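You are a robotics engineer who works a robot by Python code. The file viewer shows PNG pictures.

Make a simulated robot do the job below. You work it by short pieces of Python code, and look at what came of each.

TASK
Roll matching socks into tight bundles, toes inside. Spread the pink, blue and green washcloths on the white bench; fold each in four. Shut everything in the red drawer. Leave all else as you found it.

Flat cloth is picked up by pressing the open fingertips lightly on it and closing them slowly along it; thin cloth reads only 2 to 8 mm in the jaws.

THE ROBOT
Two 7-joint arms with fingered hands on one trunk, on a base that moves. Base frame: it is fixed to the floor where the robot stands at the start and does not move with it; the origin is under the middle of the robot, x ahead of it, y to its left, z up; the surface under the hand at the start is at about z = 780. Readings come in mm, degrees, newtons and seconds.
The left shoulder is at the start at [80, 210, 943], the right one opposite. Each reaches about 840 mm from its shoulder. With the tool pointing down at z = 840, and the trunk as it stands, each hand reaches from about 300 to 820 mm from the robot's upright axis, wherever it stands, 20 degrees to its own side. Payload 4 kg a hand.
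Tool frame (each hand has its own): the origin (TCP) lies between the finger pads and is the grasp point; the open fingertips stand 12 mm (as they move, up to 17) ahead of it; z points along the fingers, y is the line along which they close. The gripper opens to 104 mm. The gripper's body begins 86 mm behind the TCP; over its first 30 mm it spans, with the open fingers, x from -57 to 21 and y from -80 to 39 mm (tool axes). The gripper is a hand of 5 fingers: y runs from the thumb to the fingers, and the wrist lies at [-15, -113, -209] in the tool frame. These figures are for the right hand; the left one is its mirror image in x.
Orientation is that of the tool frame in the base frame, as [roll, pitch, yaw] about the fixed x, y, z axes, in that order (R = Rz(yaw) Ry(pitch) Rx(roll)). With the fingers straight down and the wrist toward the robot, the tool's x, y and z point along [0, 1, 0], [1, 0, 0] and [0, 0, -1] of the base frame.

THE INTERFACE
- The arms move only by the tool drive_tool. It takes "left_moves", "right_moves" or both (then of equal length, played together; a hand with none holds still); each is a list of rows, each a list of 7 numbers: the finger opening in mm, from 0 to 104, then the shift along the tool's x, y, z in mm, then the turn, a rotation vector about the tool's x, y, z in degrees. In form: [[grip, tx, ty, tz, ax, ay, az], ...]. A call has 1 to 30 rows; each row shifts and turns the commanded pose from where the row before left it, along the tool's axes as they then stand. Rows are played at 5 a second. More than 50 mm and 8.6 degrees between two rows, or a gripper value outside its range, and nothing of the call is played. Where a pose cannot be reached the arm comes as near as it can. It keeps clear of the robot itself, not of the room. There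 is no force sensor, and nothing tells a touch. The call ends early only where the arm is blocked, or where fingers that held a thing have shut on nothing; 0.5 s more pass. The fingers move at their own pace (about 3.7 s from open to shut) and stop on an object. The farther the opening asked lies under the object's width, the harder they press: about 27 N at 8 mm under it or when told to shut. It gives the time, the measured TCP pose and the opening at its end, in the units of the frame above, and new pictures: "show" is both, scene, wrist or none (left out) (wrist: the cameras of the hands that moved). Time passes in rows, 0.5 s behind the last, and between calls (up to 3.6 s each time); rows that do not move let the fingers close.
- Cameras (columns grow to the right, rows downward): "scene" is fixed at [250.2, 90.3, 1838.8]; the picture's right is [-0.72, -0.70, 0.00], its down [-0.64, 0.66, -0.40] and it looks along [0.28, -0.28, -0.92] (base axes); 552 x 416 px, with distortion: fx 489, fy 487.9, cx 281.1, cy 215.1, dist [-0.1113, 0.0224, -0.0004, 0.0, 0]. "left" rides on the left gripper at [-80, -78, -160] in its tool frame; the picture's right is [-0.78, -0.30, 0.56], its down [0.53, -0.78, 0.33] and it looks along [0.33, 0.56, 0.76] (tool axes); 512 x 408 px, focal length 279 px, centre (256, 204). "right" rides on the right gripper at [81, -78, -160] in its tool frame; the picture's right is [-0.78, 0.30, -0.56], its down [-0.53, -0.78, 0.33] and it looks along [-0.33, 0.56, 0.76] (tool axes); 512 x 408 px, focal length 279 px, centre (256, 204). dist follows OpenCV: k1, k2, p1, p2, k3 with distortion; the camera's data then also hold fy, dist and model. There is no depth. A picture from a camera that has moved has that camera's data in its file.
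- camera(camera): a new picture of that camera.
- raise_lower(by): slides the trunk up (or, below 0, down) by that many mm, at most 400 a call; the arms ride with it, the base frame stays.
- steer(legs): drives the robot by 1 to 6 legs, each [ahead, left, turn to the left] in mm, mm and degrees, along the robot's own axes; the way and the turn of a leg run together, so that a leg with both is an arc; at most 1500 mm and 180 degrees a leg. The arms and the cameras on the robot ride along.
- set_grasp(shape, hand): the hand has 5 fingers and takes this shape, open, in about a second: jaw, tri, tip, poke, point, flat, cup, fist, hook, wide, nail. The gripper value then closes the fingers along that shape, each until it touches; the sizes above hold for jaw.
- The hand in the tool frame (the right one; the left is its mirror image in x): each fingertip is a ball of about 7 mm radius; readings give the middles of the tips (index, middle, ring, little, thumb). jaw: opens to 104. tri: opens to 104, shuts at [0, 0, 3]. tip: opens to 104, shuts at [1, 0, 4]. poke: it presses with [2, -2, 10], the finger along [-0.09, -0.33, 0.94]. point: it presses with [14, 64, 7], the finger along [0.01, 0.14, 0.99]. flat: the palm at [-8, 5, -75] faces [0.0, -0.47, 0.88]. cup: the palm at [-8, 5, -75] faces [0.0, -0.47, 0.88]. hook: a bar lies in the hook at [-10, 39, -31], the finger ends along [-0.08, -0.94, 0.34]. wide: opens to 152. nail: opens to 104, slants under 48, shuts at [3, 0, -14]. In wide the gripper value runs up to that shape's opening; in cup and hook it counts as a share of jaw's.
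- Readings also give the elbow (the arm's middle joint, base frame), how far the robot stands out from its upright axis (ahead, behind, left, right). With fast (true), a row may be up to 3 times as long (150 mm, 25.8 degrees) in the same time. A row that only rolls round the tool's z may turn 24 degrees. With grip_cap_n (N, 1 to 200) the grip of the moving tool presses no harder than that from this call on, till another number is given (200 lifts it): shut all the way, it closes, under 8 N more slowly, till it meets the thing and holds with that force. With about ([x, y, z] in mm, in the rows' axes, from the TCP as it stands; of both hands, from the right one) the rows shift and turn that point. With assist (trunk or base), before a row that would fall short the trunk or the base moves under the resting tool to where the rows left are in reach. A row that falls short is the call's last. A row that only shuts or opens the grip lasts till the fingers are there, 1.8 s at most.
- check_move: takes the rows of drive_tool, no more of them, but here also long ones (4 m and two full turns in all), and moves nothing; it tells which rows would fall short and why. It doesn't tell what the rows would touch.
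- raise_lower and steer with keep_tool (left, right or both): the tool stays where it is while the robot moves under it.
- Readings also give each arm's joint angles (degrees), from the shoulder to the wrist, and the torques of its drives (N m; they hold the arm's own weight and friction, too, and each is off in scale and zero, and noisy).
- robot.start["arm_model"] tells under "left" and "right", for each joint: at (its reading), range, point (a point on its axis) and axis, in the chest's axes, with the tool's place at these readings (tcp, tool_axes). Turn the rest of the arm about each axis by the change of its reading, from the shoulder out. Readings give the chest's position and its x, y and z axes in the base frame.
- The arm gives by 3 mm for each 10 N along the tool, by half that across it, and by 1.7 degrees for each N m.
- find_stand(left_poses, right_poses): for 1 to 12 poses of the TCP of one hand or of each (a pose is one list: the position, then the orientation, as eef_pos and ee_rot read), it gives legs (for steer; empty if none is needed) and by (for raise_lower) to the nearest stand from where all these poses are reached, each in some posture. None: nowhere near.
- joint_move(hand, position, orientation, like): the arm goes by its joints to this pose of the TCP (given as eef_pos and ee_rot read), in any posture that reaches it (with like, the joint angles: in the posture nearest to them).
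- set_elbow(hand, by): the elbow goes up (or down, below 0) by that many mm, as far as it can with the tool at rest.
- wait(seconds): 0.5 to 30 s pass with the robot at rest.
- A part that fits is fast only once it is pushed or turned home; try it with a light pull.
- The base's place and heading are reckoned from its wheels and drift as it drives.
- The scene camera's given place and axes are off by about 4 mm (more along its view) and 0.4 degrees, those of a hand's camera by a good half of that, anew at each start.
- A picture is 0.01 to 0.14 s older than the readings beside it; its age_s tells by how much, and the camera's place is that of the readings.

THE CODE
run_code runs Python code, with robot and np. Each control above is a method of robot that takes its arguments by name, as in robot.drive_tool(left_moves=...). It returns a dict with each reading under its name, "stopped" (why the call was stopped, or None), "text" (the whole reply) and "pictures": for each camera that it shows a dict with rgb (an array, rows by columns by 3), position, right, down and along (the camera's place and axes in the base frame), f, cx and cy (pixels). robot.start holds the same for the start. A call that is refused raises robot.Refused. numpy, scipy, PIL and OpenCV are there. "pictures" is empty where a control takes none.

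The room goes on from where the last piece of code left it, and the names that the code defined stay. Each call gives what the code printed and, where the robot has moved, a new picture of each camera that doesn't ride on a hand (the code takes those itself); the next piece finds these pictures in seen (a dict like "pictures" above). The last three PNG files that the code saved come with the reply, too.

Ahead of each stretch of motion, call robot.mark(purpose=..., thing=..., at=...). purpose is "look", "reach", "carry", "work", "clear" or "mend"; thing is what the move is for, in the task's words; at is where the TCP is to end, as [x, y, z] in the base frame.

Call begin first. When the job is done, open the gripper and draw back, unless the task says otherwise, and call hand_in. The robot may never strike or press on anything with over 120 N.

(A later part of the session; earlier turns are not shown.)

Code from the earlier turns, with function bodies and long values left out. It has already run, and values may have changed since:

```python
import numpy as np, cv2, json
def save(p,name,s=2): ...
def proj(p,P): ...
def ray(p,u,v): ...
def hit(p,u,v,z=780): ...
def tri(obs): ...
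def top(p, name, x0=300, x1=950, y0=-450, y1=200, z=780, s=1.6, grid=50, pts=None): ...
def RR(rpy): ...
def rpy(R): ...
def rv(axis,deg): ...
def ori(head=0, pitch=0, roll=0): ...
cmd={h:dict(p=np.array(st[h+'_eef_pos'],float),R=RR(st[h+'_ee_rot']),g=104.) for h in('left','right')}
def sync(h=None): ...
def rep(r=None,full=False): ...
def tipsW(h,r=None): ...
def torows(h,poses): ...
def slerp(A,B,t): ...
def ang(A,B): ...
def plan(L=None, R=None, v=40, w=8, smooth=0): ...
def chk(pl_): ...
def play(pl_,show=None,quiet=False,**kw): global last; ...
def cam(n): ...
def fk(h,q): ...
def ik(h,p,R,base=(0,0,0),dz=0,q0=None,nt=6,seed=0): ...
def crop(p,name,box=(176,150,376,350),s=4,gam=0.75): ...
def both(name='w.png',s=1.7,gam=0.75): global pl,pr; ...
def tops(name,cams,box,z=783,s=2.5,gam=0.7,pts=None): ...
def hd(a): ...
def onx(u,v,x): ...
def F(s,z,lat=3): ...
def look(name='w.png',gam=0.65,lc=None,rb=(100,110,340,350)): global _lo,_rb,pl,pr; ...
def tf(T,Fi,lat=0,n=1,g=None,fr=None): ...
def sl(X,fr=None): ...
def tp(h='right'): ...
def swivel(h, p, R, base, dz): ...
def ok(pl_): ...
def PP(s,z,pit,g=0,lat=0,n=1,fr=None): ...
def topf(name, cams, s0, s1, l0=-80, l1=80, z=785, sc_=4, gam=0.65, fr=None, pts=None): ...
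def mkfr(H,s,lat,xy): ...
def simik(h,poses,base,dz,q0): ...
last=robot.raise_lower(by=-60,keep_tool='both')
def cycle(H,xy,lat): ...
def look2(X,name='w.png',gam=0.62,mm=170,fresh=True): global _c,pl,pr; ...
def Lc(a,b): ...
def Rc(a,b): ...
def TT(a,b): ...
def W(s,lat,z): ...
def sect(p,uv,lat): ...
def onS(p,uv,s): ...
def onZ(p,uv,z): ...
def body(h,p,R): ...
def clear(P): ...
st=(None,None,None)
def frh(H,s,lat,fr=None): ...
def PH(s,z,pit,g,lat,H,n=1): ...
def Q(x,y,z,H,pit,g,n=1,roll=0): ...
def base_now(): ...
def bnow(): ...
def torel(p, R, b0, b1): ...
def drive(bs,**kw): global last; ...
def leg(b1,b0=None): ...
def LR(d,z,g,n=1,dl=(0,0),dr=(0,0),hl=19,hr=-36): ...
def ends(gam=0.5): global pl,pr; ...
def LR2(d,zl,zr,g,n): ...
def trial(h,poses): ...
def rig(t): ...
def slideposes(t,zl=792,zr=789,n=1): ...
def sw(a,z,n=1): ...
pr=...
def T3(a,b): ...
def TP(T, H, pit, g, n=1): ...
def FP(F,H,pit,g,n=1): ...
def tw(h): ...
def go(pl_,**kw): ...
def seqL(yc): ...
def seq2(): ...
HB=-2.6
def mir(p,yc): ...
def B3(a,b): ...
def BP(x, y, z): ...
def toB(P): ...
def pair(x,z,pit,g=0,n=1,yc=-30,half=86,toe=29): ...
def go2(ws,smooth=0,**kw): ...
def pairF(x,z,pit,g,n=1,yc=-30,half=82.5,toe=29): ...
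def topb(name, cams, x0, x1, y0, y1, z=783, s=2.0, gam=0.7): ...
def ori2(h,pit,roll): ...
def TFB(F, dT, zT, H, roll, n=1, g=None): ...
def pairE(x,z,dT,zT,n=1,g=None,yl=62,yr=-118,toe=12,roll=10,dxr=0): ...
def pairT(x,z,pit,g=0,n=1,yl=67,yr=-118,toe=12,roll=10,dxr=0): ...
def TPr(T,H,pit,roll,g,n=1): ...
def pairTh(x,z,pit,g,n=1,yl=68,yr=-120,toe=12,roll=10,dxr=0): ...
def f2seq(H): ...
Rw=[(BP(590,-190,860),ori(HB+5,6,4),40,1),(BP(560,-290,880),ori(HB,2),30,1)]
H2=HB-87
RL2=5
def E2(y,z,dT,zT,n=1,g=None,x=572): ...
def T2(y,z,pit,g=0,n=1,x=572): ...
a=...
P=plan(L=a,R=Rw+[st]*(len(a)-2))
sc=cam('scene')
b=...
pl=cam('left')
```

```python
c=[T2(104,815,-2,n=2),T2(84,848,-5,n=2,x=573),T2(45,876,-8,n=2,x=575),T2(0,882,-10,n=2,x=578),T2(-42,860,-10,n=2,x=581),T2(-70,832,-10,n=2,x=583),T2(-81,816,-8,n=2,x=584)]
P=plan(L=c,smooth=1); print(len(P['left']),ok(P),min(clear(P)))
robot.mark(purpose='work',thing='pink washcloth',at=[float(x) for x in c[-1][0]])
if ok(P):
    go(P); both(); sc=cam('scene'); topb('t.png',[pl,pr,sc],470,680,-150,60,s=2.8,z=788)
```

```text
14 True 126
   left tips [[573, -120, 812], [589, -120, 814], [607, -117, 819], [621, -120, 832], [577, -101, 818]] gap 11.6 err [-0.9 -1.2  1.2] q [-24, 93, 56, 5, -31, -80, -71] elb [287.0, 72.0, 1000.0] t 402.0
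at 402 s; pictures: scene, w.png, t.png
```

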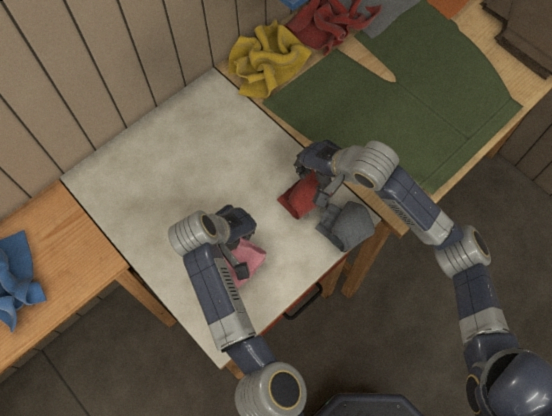

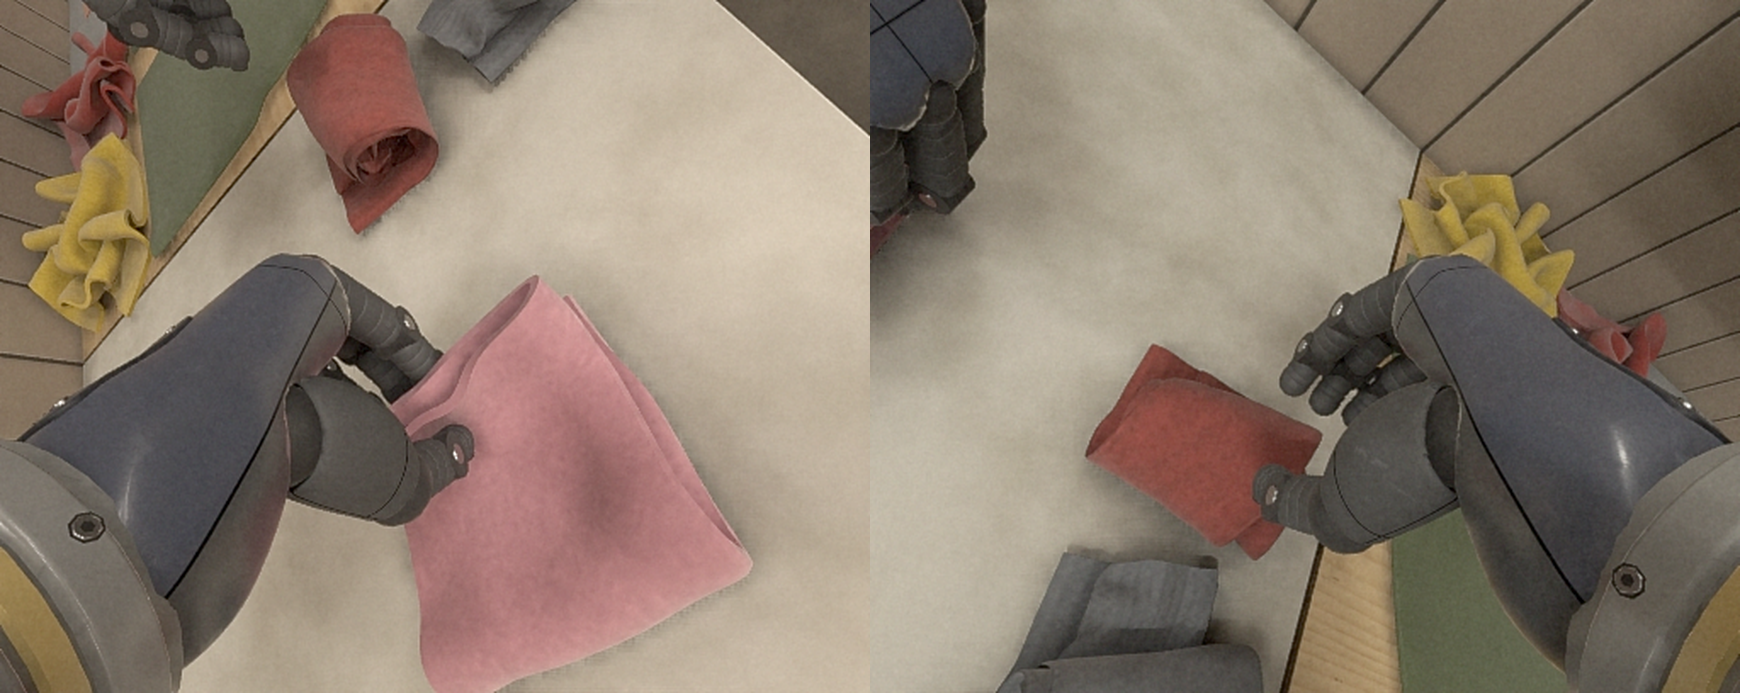

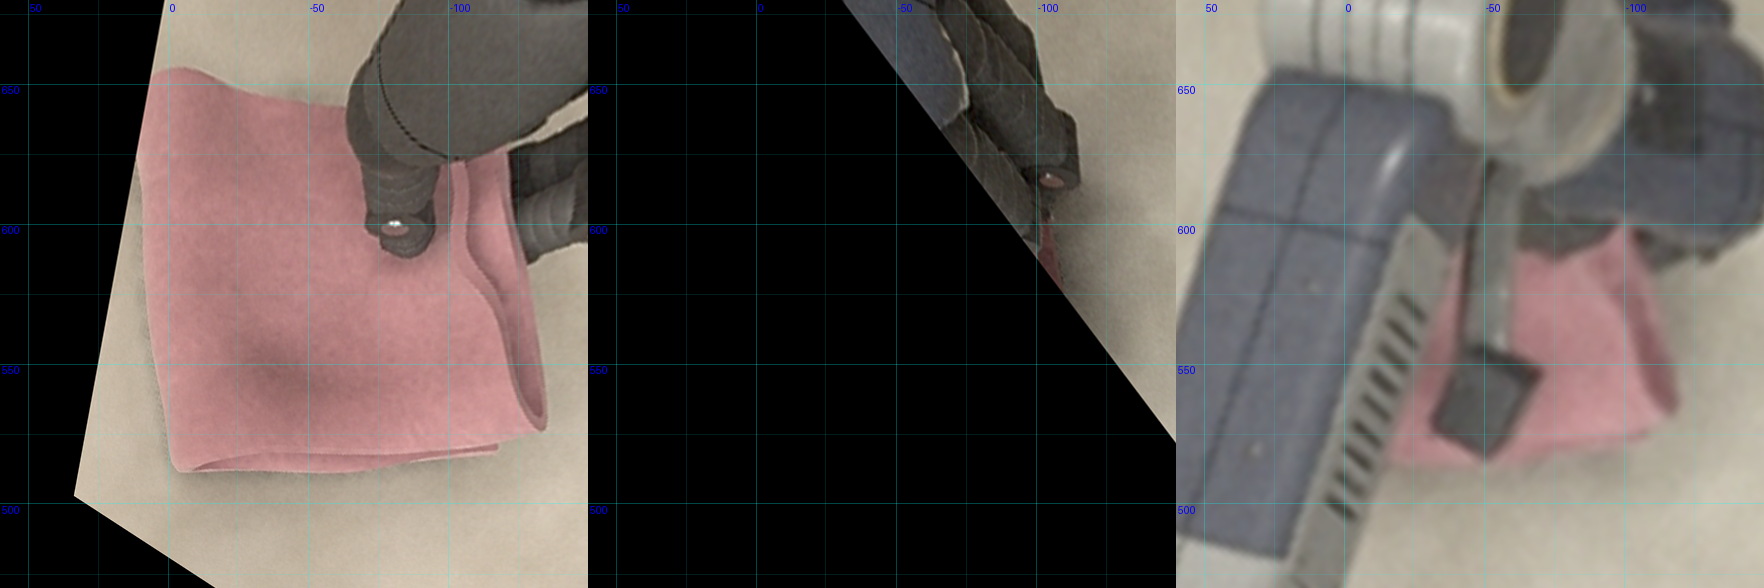

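```python
def Th2(y,z,pit,g,n=1,x=582): return TPr(BP(x,y,z),H2,pit,RL2,g,n)
d=[Th2(-72,806,2,0,2),Th2(-72,801,12,22,4),Th2(-72,801,15,46,5),Th2(-68,835,14,46,2)]
robot.mark(purpose='clear',thing='pink washcloth',at=[float(x) for x in d[-1][0]])
go(plan(L=d)); both(); sc=cam('scene'); topb('t.png',[pl,sc],470,680,-150,60,s=3.5,z=795)
```

```text
left tips [[573, -153, 848], [589, -154, 850], [605, -154, 856], [619, -152, 869], [576, -95, 835]] gap 46.3 err [-0.7 -0.9  0.3] q [-28, 88, 69, 27, -20, -86, -83] elb [273.0, 50.0, 977.0] t 405.7
at 406 s; pictures: scene, w.png, t.png
```

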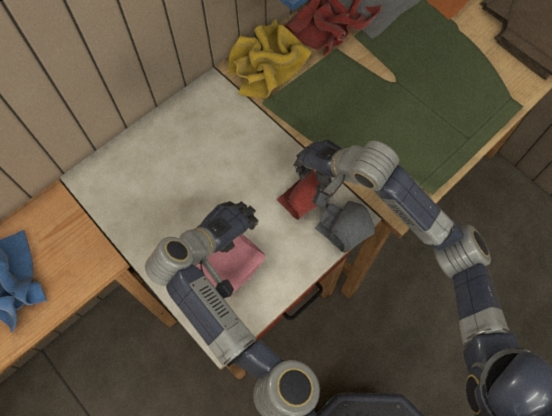

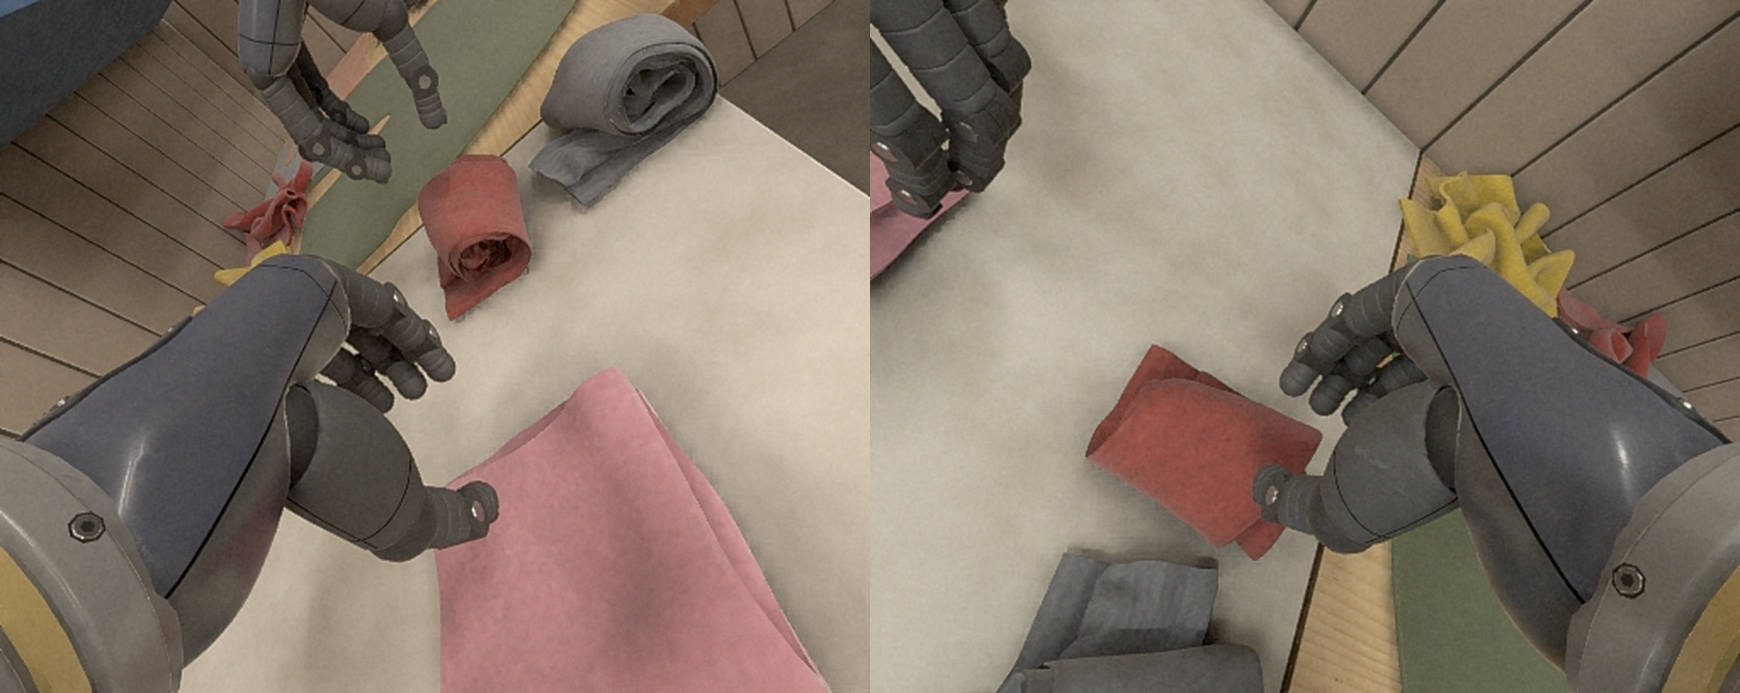

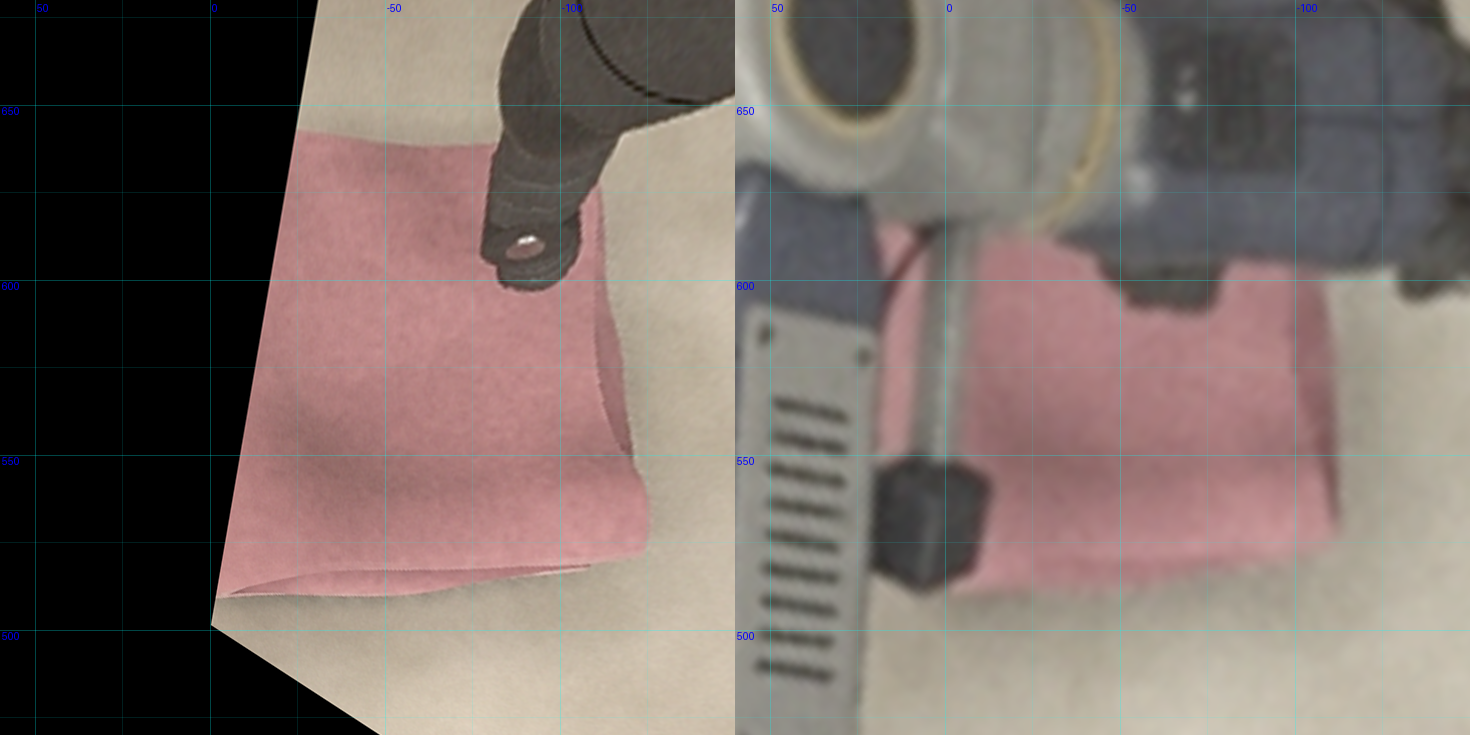

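```python
B1=np.array([100,290,-3.])
pL,RL=torel([755,440,895],ori(-30,10),bnow(),B1); pR,RR_=torel([572,-78,875],ori(-25,2),bnow(),B1)
print(pL,pR)
P=plan(L=[(cmd['left']['p']+[0,30,30],ori(H2+15,12,3),44),(pL,RL,36)],R=[(cmd['right']['p']*.8+pR*.2,slerp(cmd['right']['R'],RR_,.2),34),(pR,RR_,44)],smooth=1); print(len(P['left']),ok(P),clear(P))
robot.mark(purpose='reach',thing='blue washcloth',at=[755,440,895])
go(P); drive([B1]); rep()
both(); sc=cam('scene'); topb('t.png',[pr,sc],470,680,-150,60,s=3.5,z=795)
```

```text
[590.9 166.8 895. ] [ 410.6 -352.1  875. ]
9 True [138, 160, 189, 223, 248, 274, 300, 326, 354]
   left tips [[611, 148, 896], [619, 162, 896], [627, 176, 900], [636, 190, 911], [570, 178, 887]] gap 37.1 err [ 1.  -1.   0.3] q [-28, 87, 67, 75, -36, -92, -62] elb [274.0, 52.0, 972.0] t 408.6
   right tips [[441, -360, 873], [432, -374, 872], [427, -390, 876], [421, -405, 888], [383, -341, 870]] gap 43.1 err [ 0.2 -0.6  0. ] q [58, 67, -48, 108, 41, -108, 39] elb [126.0, -444.0, 866.0] t 408.6
[[149. 284.  -0.]] None [93.7, 289.4, -2.7] 411.1
t 411.1 stopped None base [93.7, 289.4, -2.7] chest [98.0, 289.1, 995.7]
  left [751.1 440.1 894.8] err [0. 0. 0.] aerr [0. 0. 0.] gap 37.1 q [-28, 87, 67, 75, -36, -92, -62] elb [433.0, 327.0, 972.0]
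  right [568.2 -77.5 874.9] err [0. 0. 0.] aerr [0. 0. 0.] gap 43.1 q [58, 67, -48, 108, 41, -108, 39] elb [283.0, -168.0, 866.0]
at 411 s; pictures: scene, w.png, t.png
```

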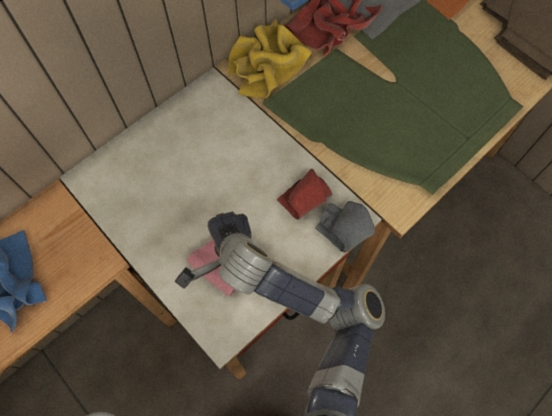

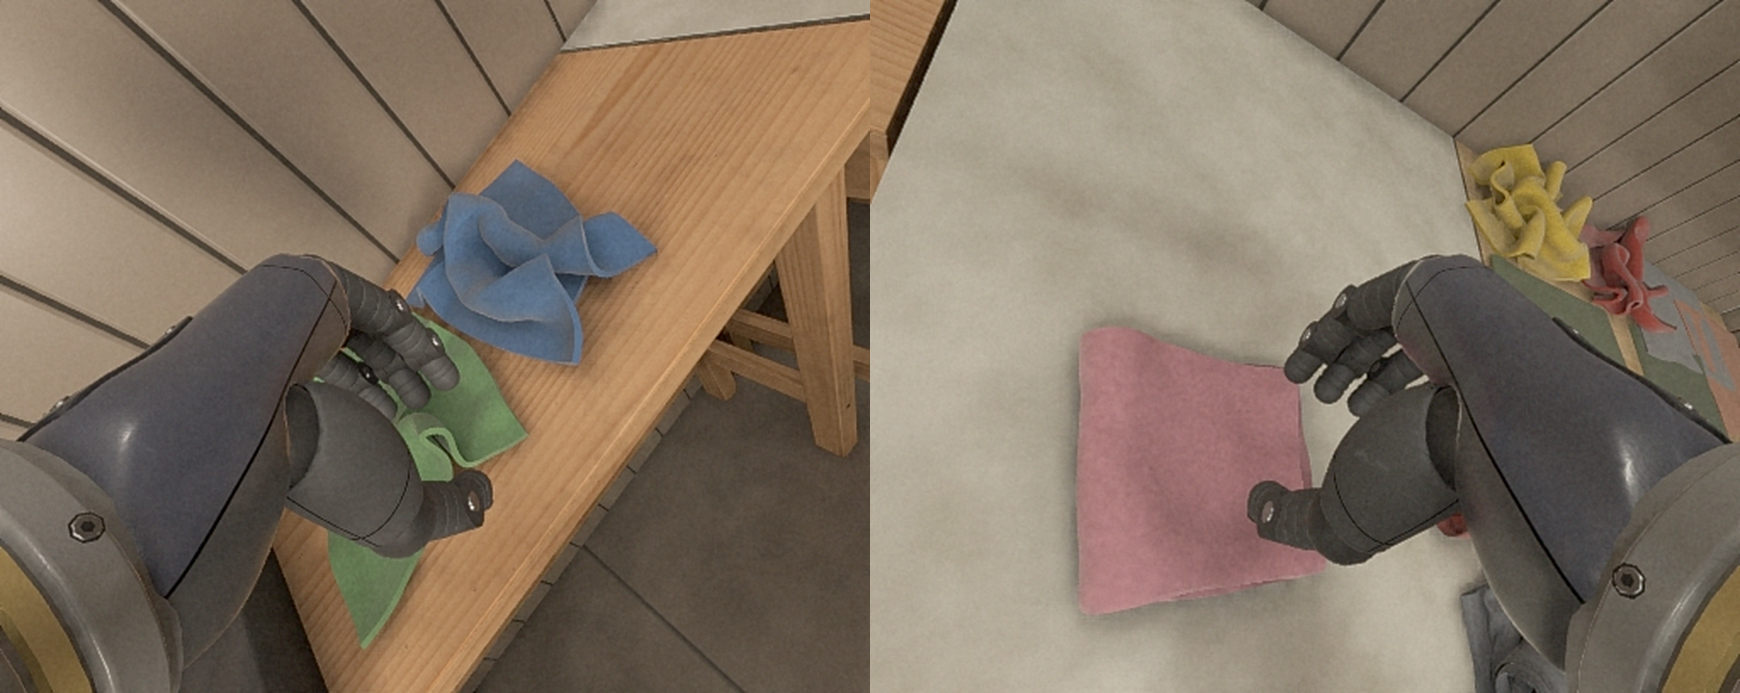

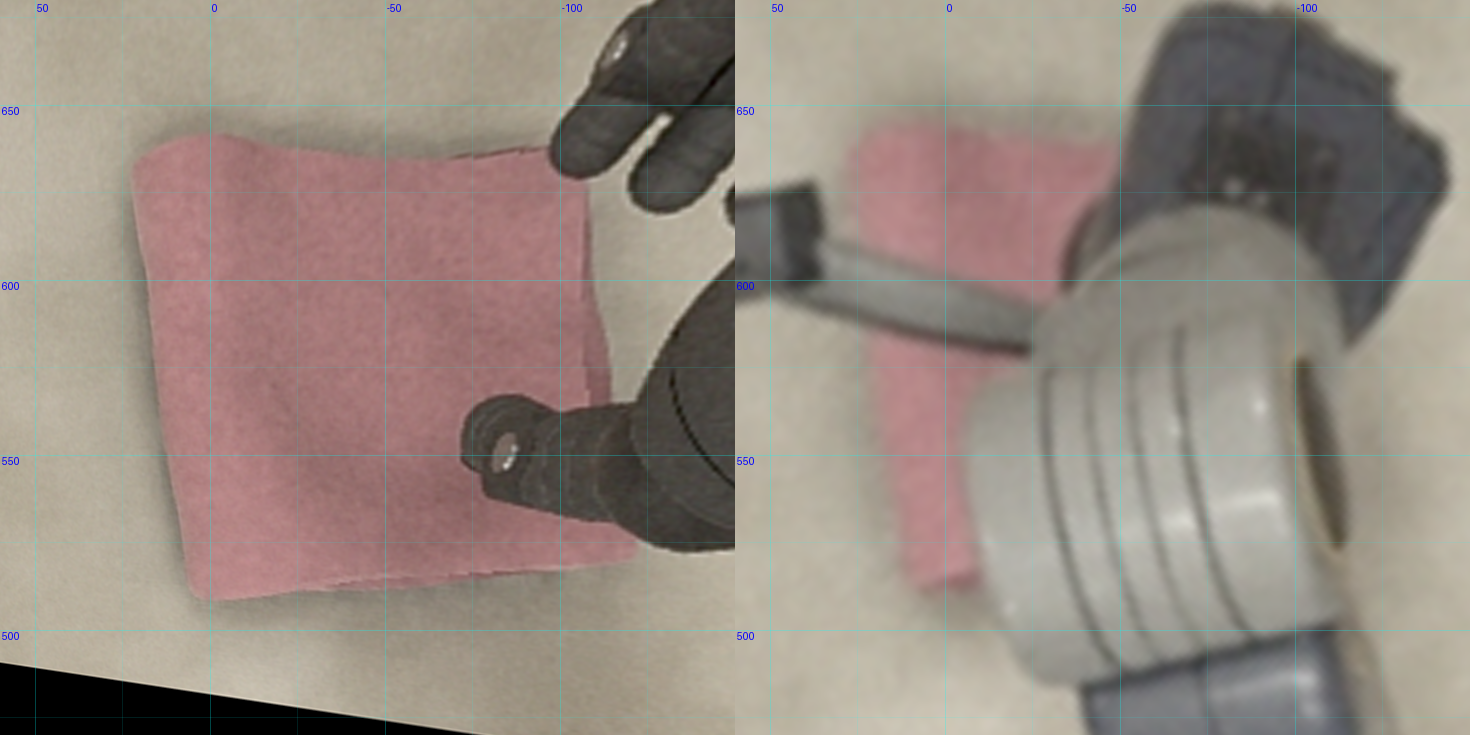

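```python
def QB(x,y,z,H,pit,g,n=1,roll=0): return (BP(x,y,z),ori(H,pit,roll),g,n)
Rw=[QB(578,-44,830,-25,2,44),QB(578,-44,812,-25,2,44),QB(578,-44,801,-25,2,44,2)]
Rs=[QB(586,-47,801,-25,2,44),QB(640,-75,801,-25,2,44,2),QB(695,-130,801,-26,2,44,3),QB(718,-200,801,-27,2,44,3),QB(722,-250,801,-27,2,44,2),QB(722,-255,801,-27,2,44)]
pR=np.array([752,215,895.])
Ru=[QB(722,-252,835,-27,2,44),QB(725,-150,885,-15,6,40),(pR,ori(30,10),36)]
P=plan(R=Rw+Rs+Ru); print(len(P['right']),ok(P),min(clear(P)))
robot.mark(purpose='reach',thing='pink washcloth',at=[float(x) for x in Rw[-1][0]]); go(plan(R=Rw))
robot.mark(purpose='carry',thing='pink washcloth',at=[float(x) for x in Rs[-1][0]]); go(plan(R=Rs))
robot.mark(purpose='reach',thing='blue washcloth',at=[float(x) for x in pR]); go(plan(R=Ru,smooth=1))
look2(np.array([870,325,795.]),mm=290)
```

```text
31 True 141
   right tips [[605, -77, 802], [596, -92, 801], [591, -108, 805], [585, -123, 818], [549, -58, 800]] gap 43.9 err [-0.  -0.1  3.2] q [61, 56, -57, 110, 32, -99, 39] elb [256.0, -150.0, 819.0] t 412.5
   right tips [[738, -296, 802], [730, -310, 802], [725, -325, 805], [718, -340, 818], [684, -274, 801]] gap 43.2 err [0.5 0.4 3.6] q [51, 75, -46, 46, 43, -69, 7] elb [324.0, -163.0, 906.0] t 415.4
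   right tips [[772, 234, 896], [781, 220, 896], [788, 204, 900], [795, 192, 912], [730, 202, 888]] gap 36.1 err [0.1 0.6 0. ] q [17, 79, -50, 68, 56, -74, 5] elb [434.0, -35.0, 924.0] t 418.7
at 419 s; pictures: scene, w.png
```

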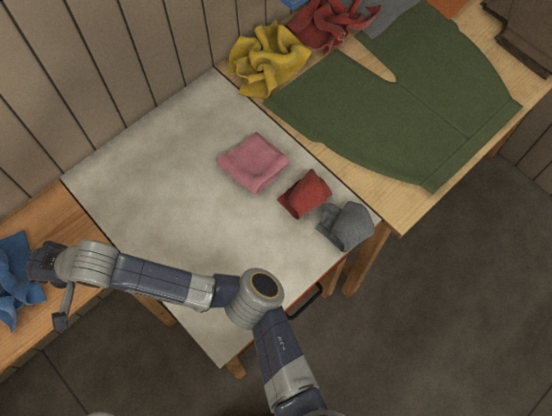

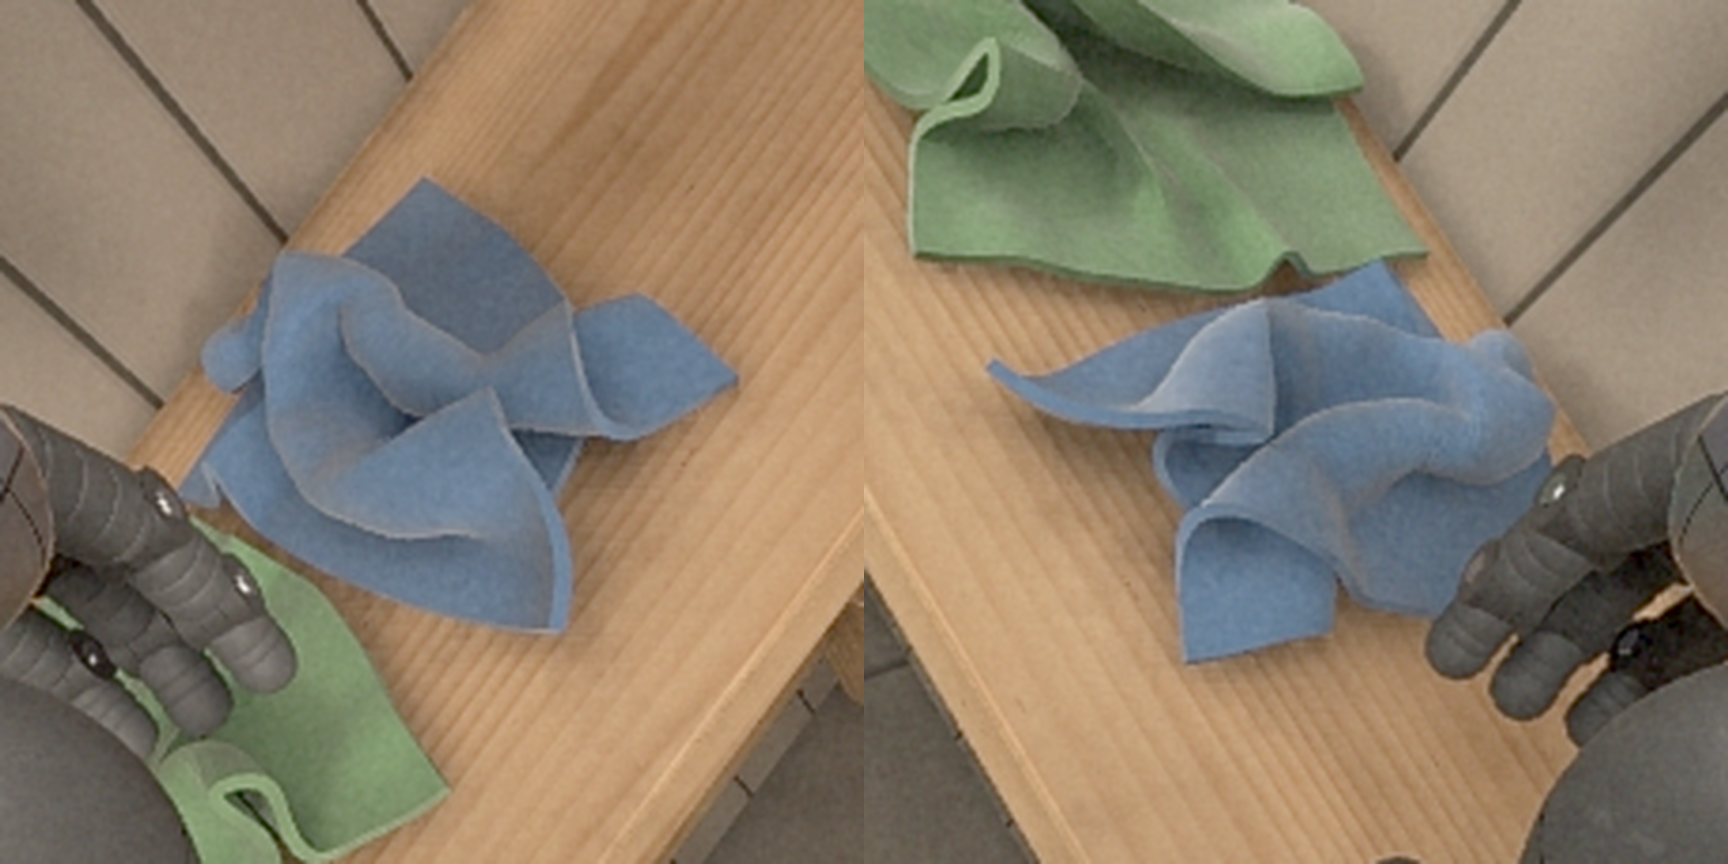

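```python
for nm,a,b in [('NR',(737,376),(1185,660)),('NL',(558,630),(990,366)),('R2',(637,293),(1330,630)),('Rhump',(572,305),(1215,508)),('Rbend',(615,437),(1178,560)),('Lhump',(492,390),(1245,415)),('Lmid',(555,500),(1090,420)),('Lfold',(480,536),(1268,302))]:
    print(nm,T3(a,b))
tops('t.png',[pl,pr],(760,1030,210,450),z=790,s=3.5)
```

```text
NR (array([790., 277., 789.]), 0.9)
NL (array([781., 369., 805.]), 1.0)
R2 (array([829., 263., 800.]), 0.3)
Rhump (array([796., 300., 842.]), 8.9)
Rbend (array([811., 305., 788.]), 2.8)
Lhump (array([822., 322., 833.]), 1.6)
Lmid (array([791., 341., 818.]), 3.6)
Lfold (array([827., 352., 830.]), 18.0)
at 419 s; pictures: t.png
```

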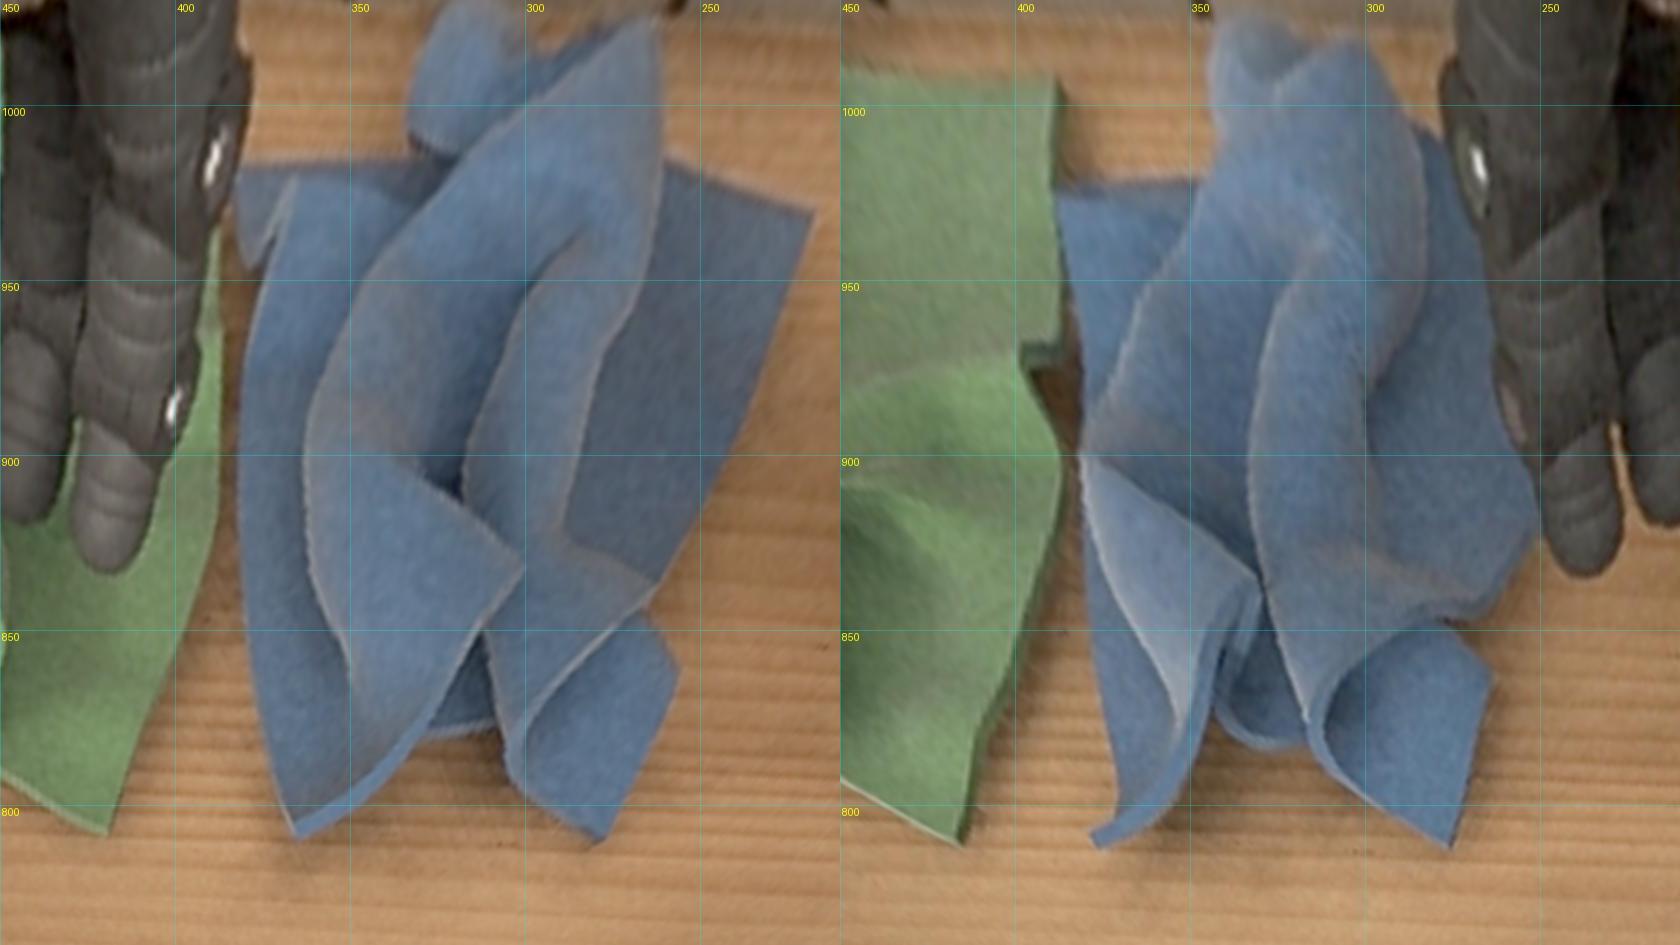

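```python
def curve3(A,Bc):
    Bc=np.array(Bc,float); t=np.linspace(0,len(Bc)-1,200); Bi=np.stack([np.interp(t,np.arange(len(Bc)),Bc[:,k]) for k in(0,1)],1)
    for a in A:
        r=[tri([(pl,*Lc(*a)),(pr,*Rc(*b))]) for b in Bi]; e=np.array([np.abs(x[1]).max() for x in r])
        idx=[i for i in range(len(e)) if e[i]<1.2 and (i==0 or e[i]<=e[i-1]) and (i==len(e)-1 or e[i]<=e[i+1])]
        print(a,[(np.round(Bi[i]).astype(int).tolist(),np.round(r[i][0]).astype(int).tolist()) for i in idx])
curve3([(680,410),(615,437),(592,405),(580,360),(572,310),(540,270),(500,225)],[(1185,660),(1180,600),(1178,540),(1190,515),(1215,508),(1260,520),(1300,548),(1340,575),(1360,605),(1420,615)])
curve3([(558,600),(560,550),(550,500),(525,455),(497,400)],[(990,366),(1030,395),(1080,418),(1140,420),(1200,412),(1245,415)])
curve3([(500,622),(420,600),(330,570)],[(990,362),(1030,378),(1080,360),(1130,338),(1200,315),(1300,295),(1380,262)])
look2(np.array([825,300,800.]),mm=150,fresh=False)
```

```text
(680, 410) [([1180, 589], [796, 294, 795]), ([1180, 587], [796, 295, 796])]
(615, 437) [([1184, 528], [807, 309, 799]), ([1184, 527], [806, 309, 799]), ([1185, 526], [806, 309, 800])]
(592, 405) [([1216, 508], [811, 307, 811]), ([1218, 509], [811, 307, 810])]
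(580, 360) [([1266, 524], [820, 297, 814]), ([1275, 531], [824, 295, 811]), ([1281, 534], [826, 293, 809]), ([1295, 545], [832, 290, 804])]
(572, 310) [([1333, 570], [839, 277, 807]), ([1340, 575], [842, 275, 805]), ([1341, 577], [843, 275, 804]), ([1342, 578], [843, 275, 803]), ([1343, 579], [844, 274, 803]), ([1344, 581], [844, 274, 802]), ([1345, 582], [845, 273, 802]), ([1346, 583], [846, 273, 801]), ([1347, 585], [846, 273, 800]), ([1347, 586], [847, 272, 800]), ([1348, 588], [847, 272, 799]), ([1349, 589], [848, 271, 798]), ([1350, 590], [849, 271, 798]), ([1351, 592], [849, 271, 797]), ([1352, 593], [850, 270, 796]), ([1353, 594], [850, 270, 796]), ([1354, 596], [851, 269, 795]), ([1356, 598], [852, 269, 794]), ([1356, 600], [853, 268, 793]), ([1357, 601], [854, 268, 792]), ([1358, 602], [854, 267, 792]), ([1371, 607], [860, 264, 788])]
(540, 270) []
(500, 225) []
(558, 600) [([1027, 393], [788, 361, 801]), ([1029, 394], [789, 360, 800]), ([1035, 397], [791, 360, 799]), ([1043, 401], [793, 359, 797]), ([1044, 401], [793, 359, 796]), ([1045, 402], [794, 359, 796]), ([1047, 403], [794, 359, 796]), ([1052, 405], [795, 359, 794]), ([1059, 408], [798, 358, 792])]
(560, 550) [([1075, 416], [794, 349, 805]), ([1087, 418], [797, 348, 803]), ([1088, 418], [798, 348, 803])]
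(550, 500) [([1132, 420], [802, 339, 813]), ([1133, 420], [802, 339, 813])]
(525, 455) [([1183, 414], [811, 332, 822]), ([1185, 414], [811, 332, 822])]
(497, 400) [([1244, 415], [822, 323, 830]), ([1245, 415], [822, 323, 830])]
(500, 622) [([1063, 366], [809, 371, 792])]
(420, 600) [([1135, 336], [839, 376, 792])]
(330, 570) [([1225, 310], [882, 380, 789])]
at 419 s; pictures: w.png
```

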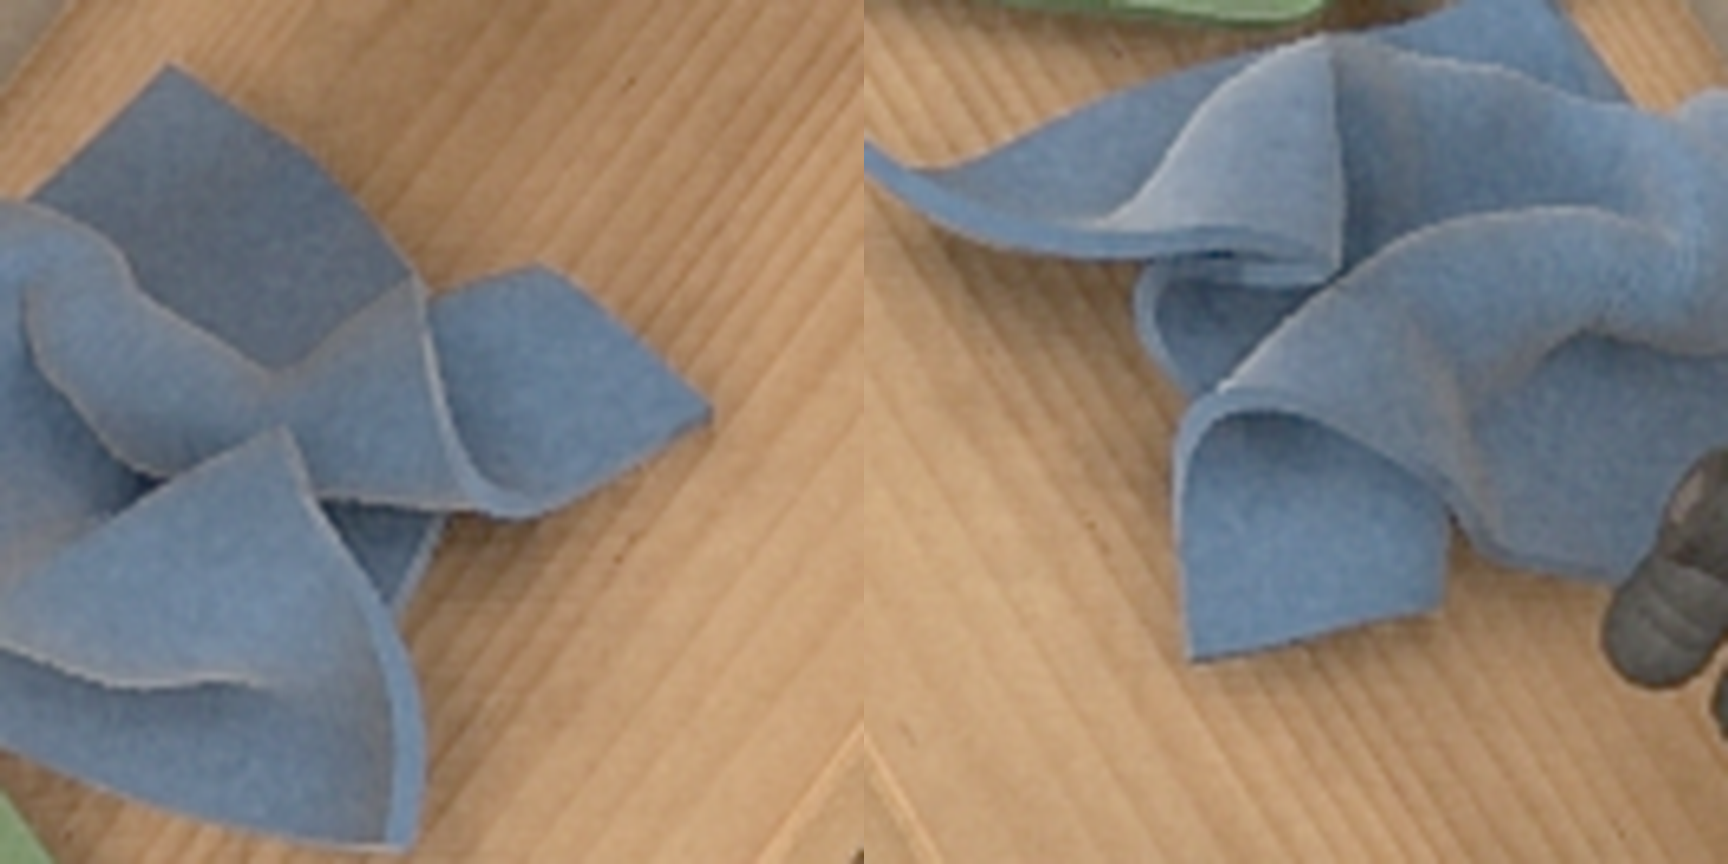

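```python
FL_=np.array([819,362.])
Lw=[TFB([*(FL_+[-8,12]),850],56,845,-20,0),TFB([*FL_,815],58,812,-15,0),TFB([*FL_,792],58,790,-15,0,3)]
Rw=[TP([850,250,850],26,22,22),TP([872,265,812],24,28,20),TP([874,268,790],24,28,20,3)]
P=plan(L=Lw,R=Rw); print(len(P['left']),ok(P),clear(P))
if ok(P) and min(clear(P))>10:
    robot.mark(purpose='reach',thing='blue washcloth',at=[float(x) for x in Lw[-1][0]])
    go(P); look2(np.array([825,320,795.]),mm=200)
```

```text
9 True [111, 83, 56, 35, 22, 15, 14, 14, 14]
   left tips [[817, 358, 793], [822, 374, 792], [826, 389, 797], [832, 404, 808], [763, 377, 789]] gap 42.6 err [-0.2  0.5  0.7] q [-35, 77, 68, 63, -44, -70, -36] elb [404.0, 303.0, 923.0] t 420.9
   right tips [[900, 286, 806], [906, 270, 806], [913, 255, 810], [915, 240, 822], [874, 268, 791]] gap 21.0 err [-0.2  0.1  0.6] q [0, 72, -49, 36, 47, -31, -1] elb [443.0, 46.0, 888.0] t 420.9
at 421 s; pictures: scene, w.png
```

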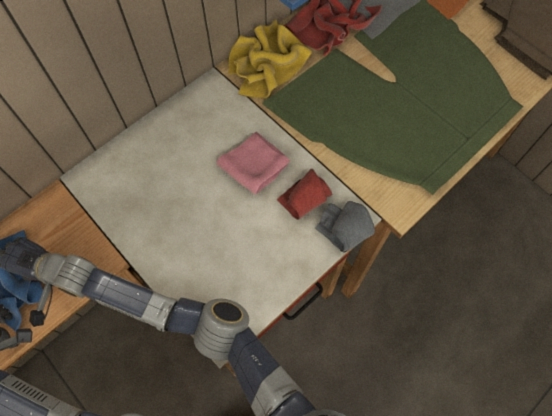

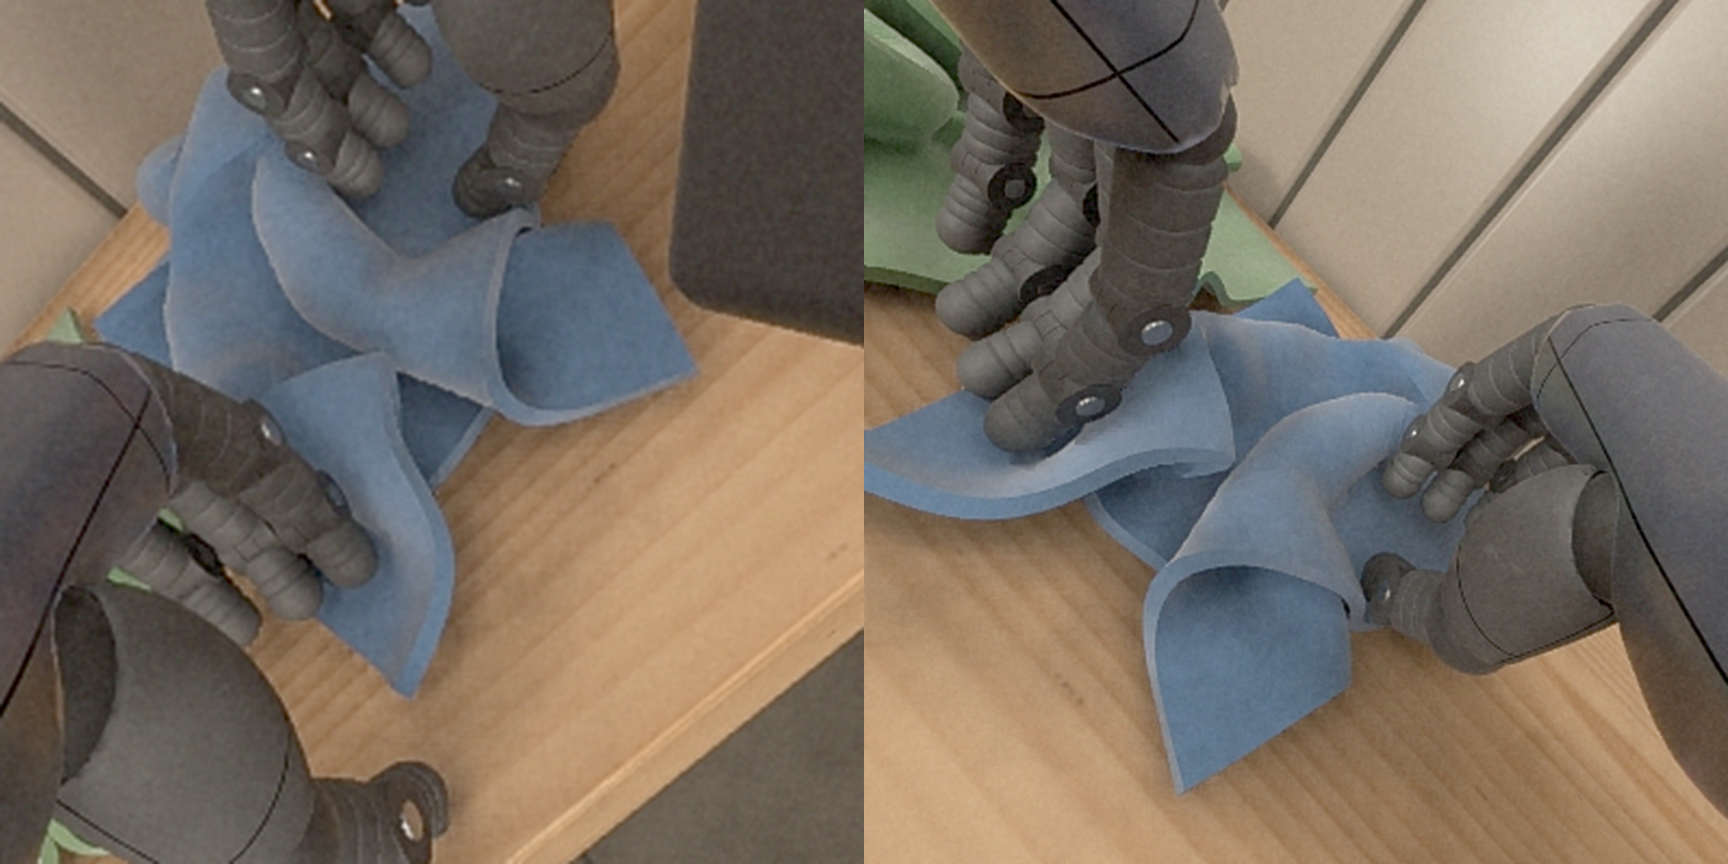

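```python
Lw=[TFB([819,361,792],34,790,-14,0,5),TFB([819,361,792.3],17,792,-14,0,4,g=0),TFB([819,361,792.3],17,792,-14,0,2,g=0)]
Rw=[TP([874,268,788.5],24,28,20),TP([873,262,788.5],24,28,20),TP([872,255,788.5],24,28,20)]
robot.mark(purpose='reach',thing='blue washcloth',at=[float(x) for x in Lw[-1][0]])
go(plan(L=Lw,R=Rw),grip_cap_n=10)
pl=cam('left'); crop(pl,'t.png',(140,110,440,380),3,0.6)
if last['left_finger_gap']>1 or np.linalg.norm(tipsW('left')[0]-tipsW('left')[4])>16.5:
    Lw=[Q(808,366,810,-16,4,0,2),Q(802,374,830,-20,8,0,2),Q(798,382,842,-24,10,0,2)]
    Rw=[TP([868,225,788.5],22,28,20),TP([864,190,788.5],20,28,20),TP([860,168,788.5],18,28,20)]
    robot.mark(purpose='work',thing='blue washcloth',at=[float(x) for x in Rw[-1][0]])
    go(plan(L=Lw,R=Rw)); look2(np.array([830,280,795.]),mm=280)
```

```text
left tips [[814, 356, 792], [813, 374, 793], [818, 391, 796], [821, 405, 809], [801, 365, 791]] gap 0.0 err [-0.4  0.3  1. ] q [-33, 78, 67, 58, -45, -66, -33] elb [410.0, 309.0, 924.0] t 423.5
   right tips [[898, 275, 806], [905, 259, 806], [911, 244, 810], [913, 229, 822], [873, 258, 792]] gap 19.9 err [0.2 1.8 2.7] q [2, 71, -51, 38, 50, -31, -1] elb [442.0, 34.0, 888.0] t 423.5
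at 424 s; pictures: scene, t.png
```

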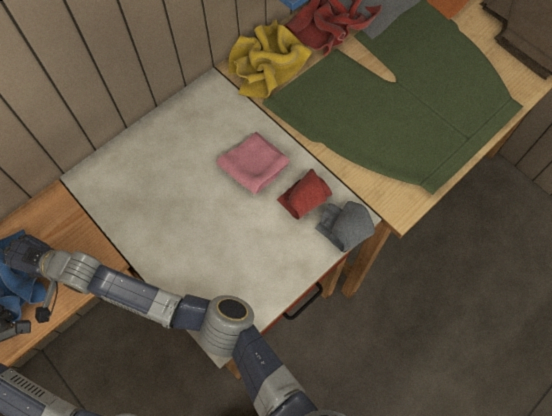

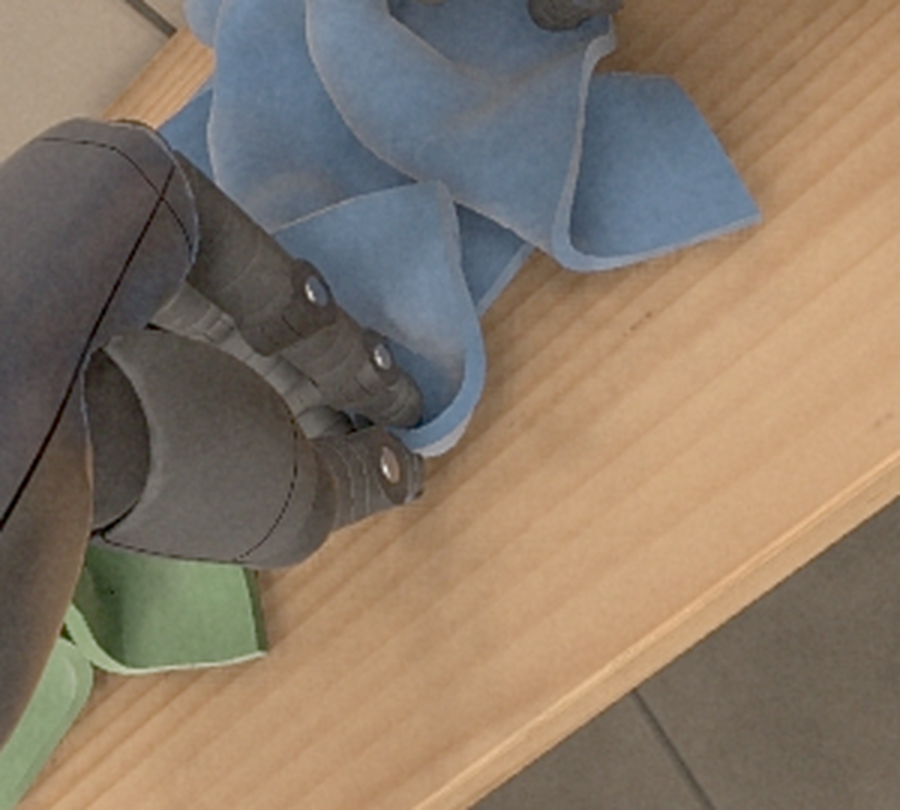

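```python
look2(np.array([808,362,795.]),mm=90,gam=0.55); rep(full=True)
```

```text
t 423.5 stopped None base [93.7, 289.5, -2.7] chest [97.8, 289.7, 995.1]
  left [810.5 363.3 796.4] err [-0.4  0.3  1. ] aerr [-0.2  0.1 -0.1] gap 0.0 q [-33, 78, 67, 58, -45, -66, -33] elb [410.0, 309.0, 924.0]
    tips [[-5.9, 4.9, 4.7], [10.6, 0.0, 3.2], [28.3, 0.7, 0.0], [43.3, 0.9, -12.5], [-0.5, -10.4, 4.3]] tau [-0.14, 16.25, -4.16, 2.76, 0.31, 0.64, 0.0]
  right [885.1 262.6 801.9] err [0.2 1.8 2.7] aerr [0.3 0.  0.3] gap 19.9 q [2, 71, -51, 38, 50, -31, -1] elb [442.0, 34.0, 888.0]
    tips [[5.9, 16.9, 4.0], [-11.7, 16.5, 3.8], [-27.7, 18.0, 0.0], [-42.1, 20.3, -12.7], [0.8, -16.4, 3.0]] tau [1.19, 13.72, 1.74, 2.23, -0.32, 0.1, -0.04]
at 424 s; pictures: w.png
```

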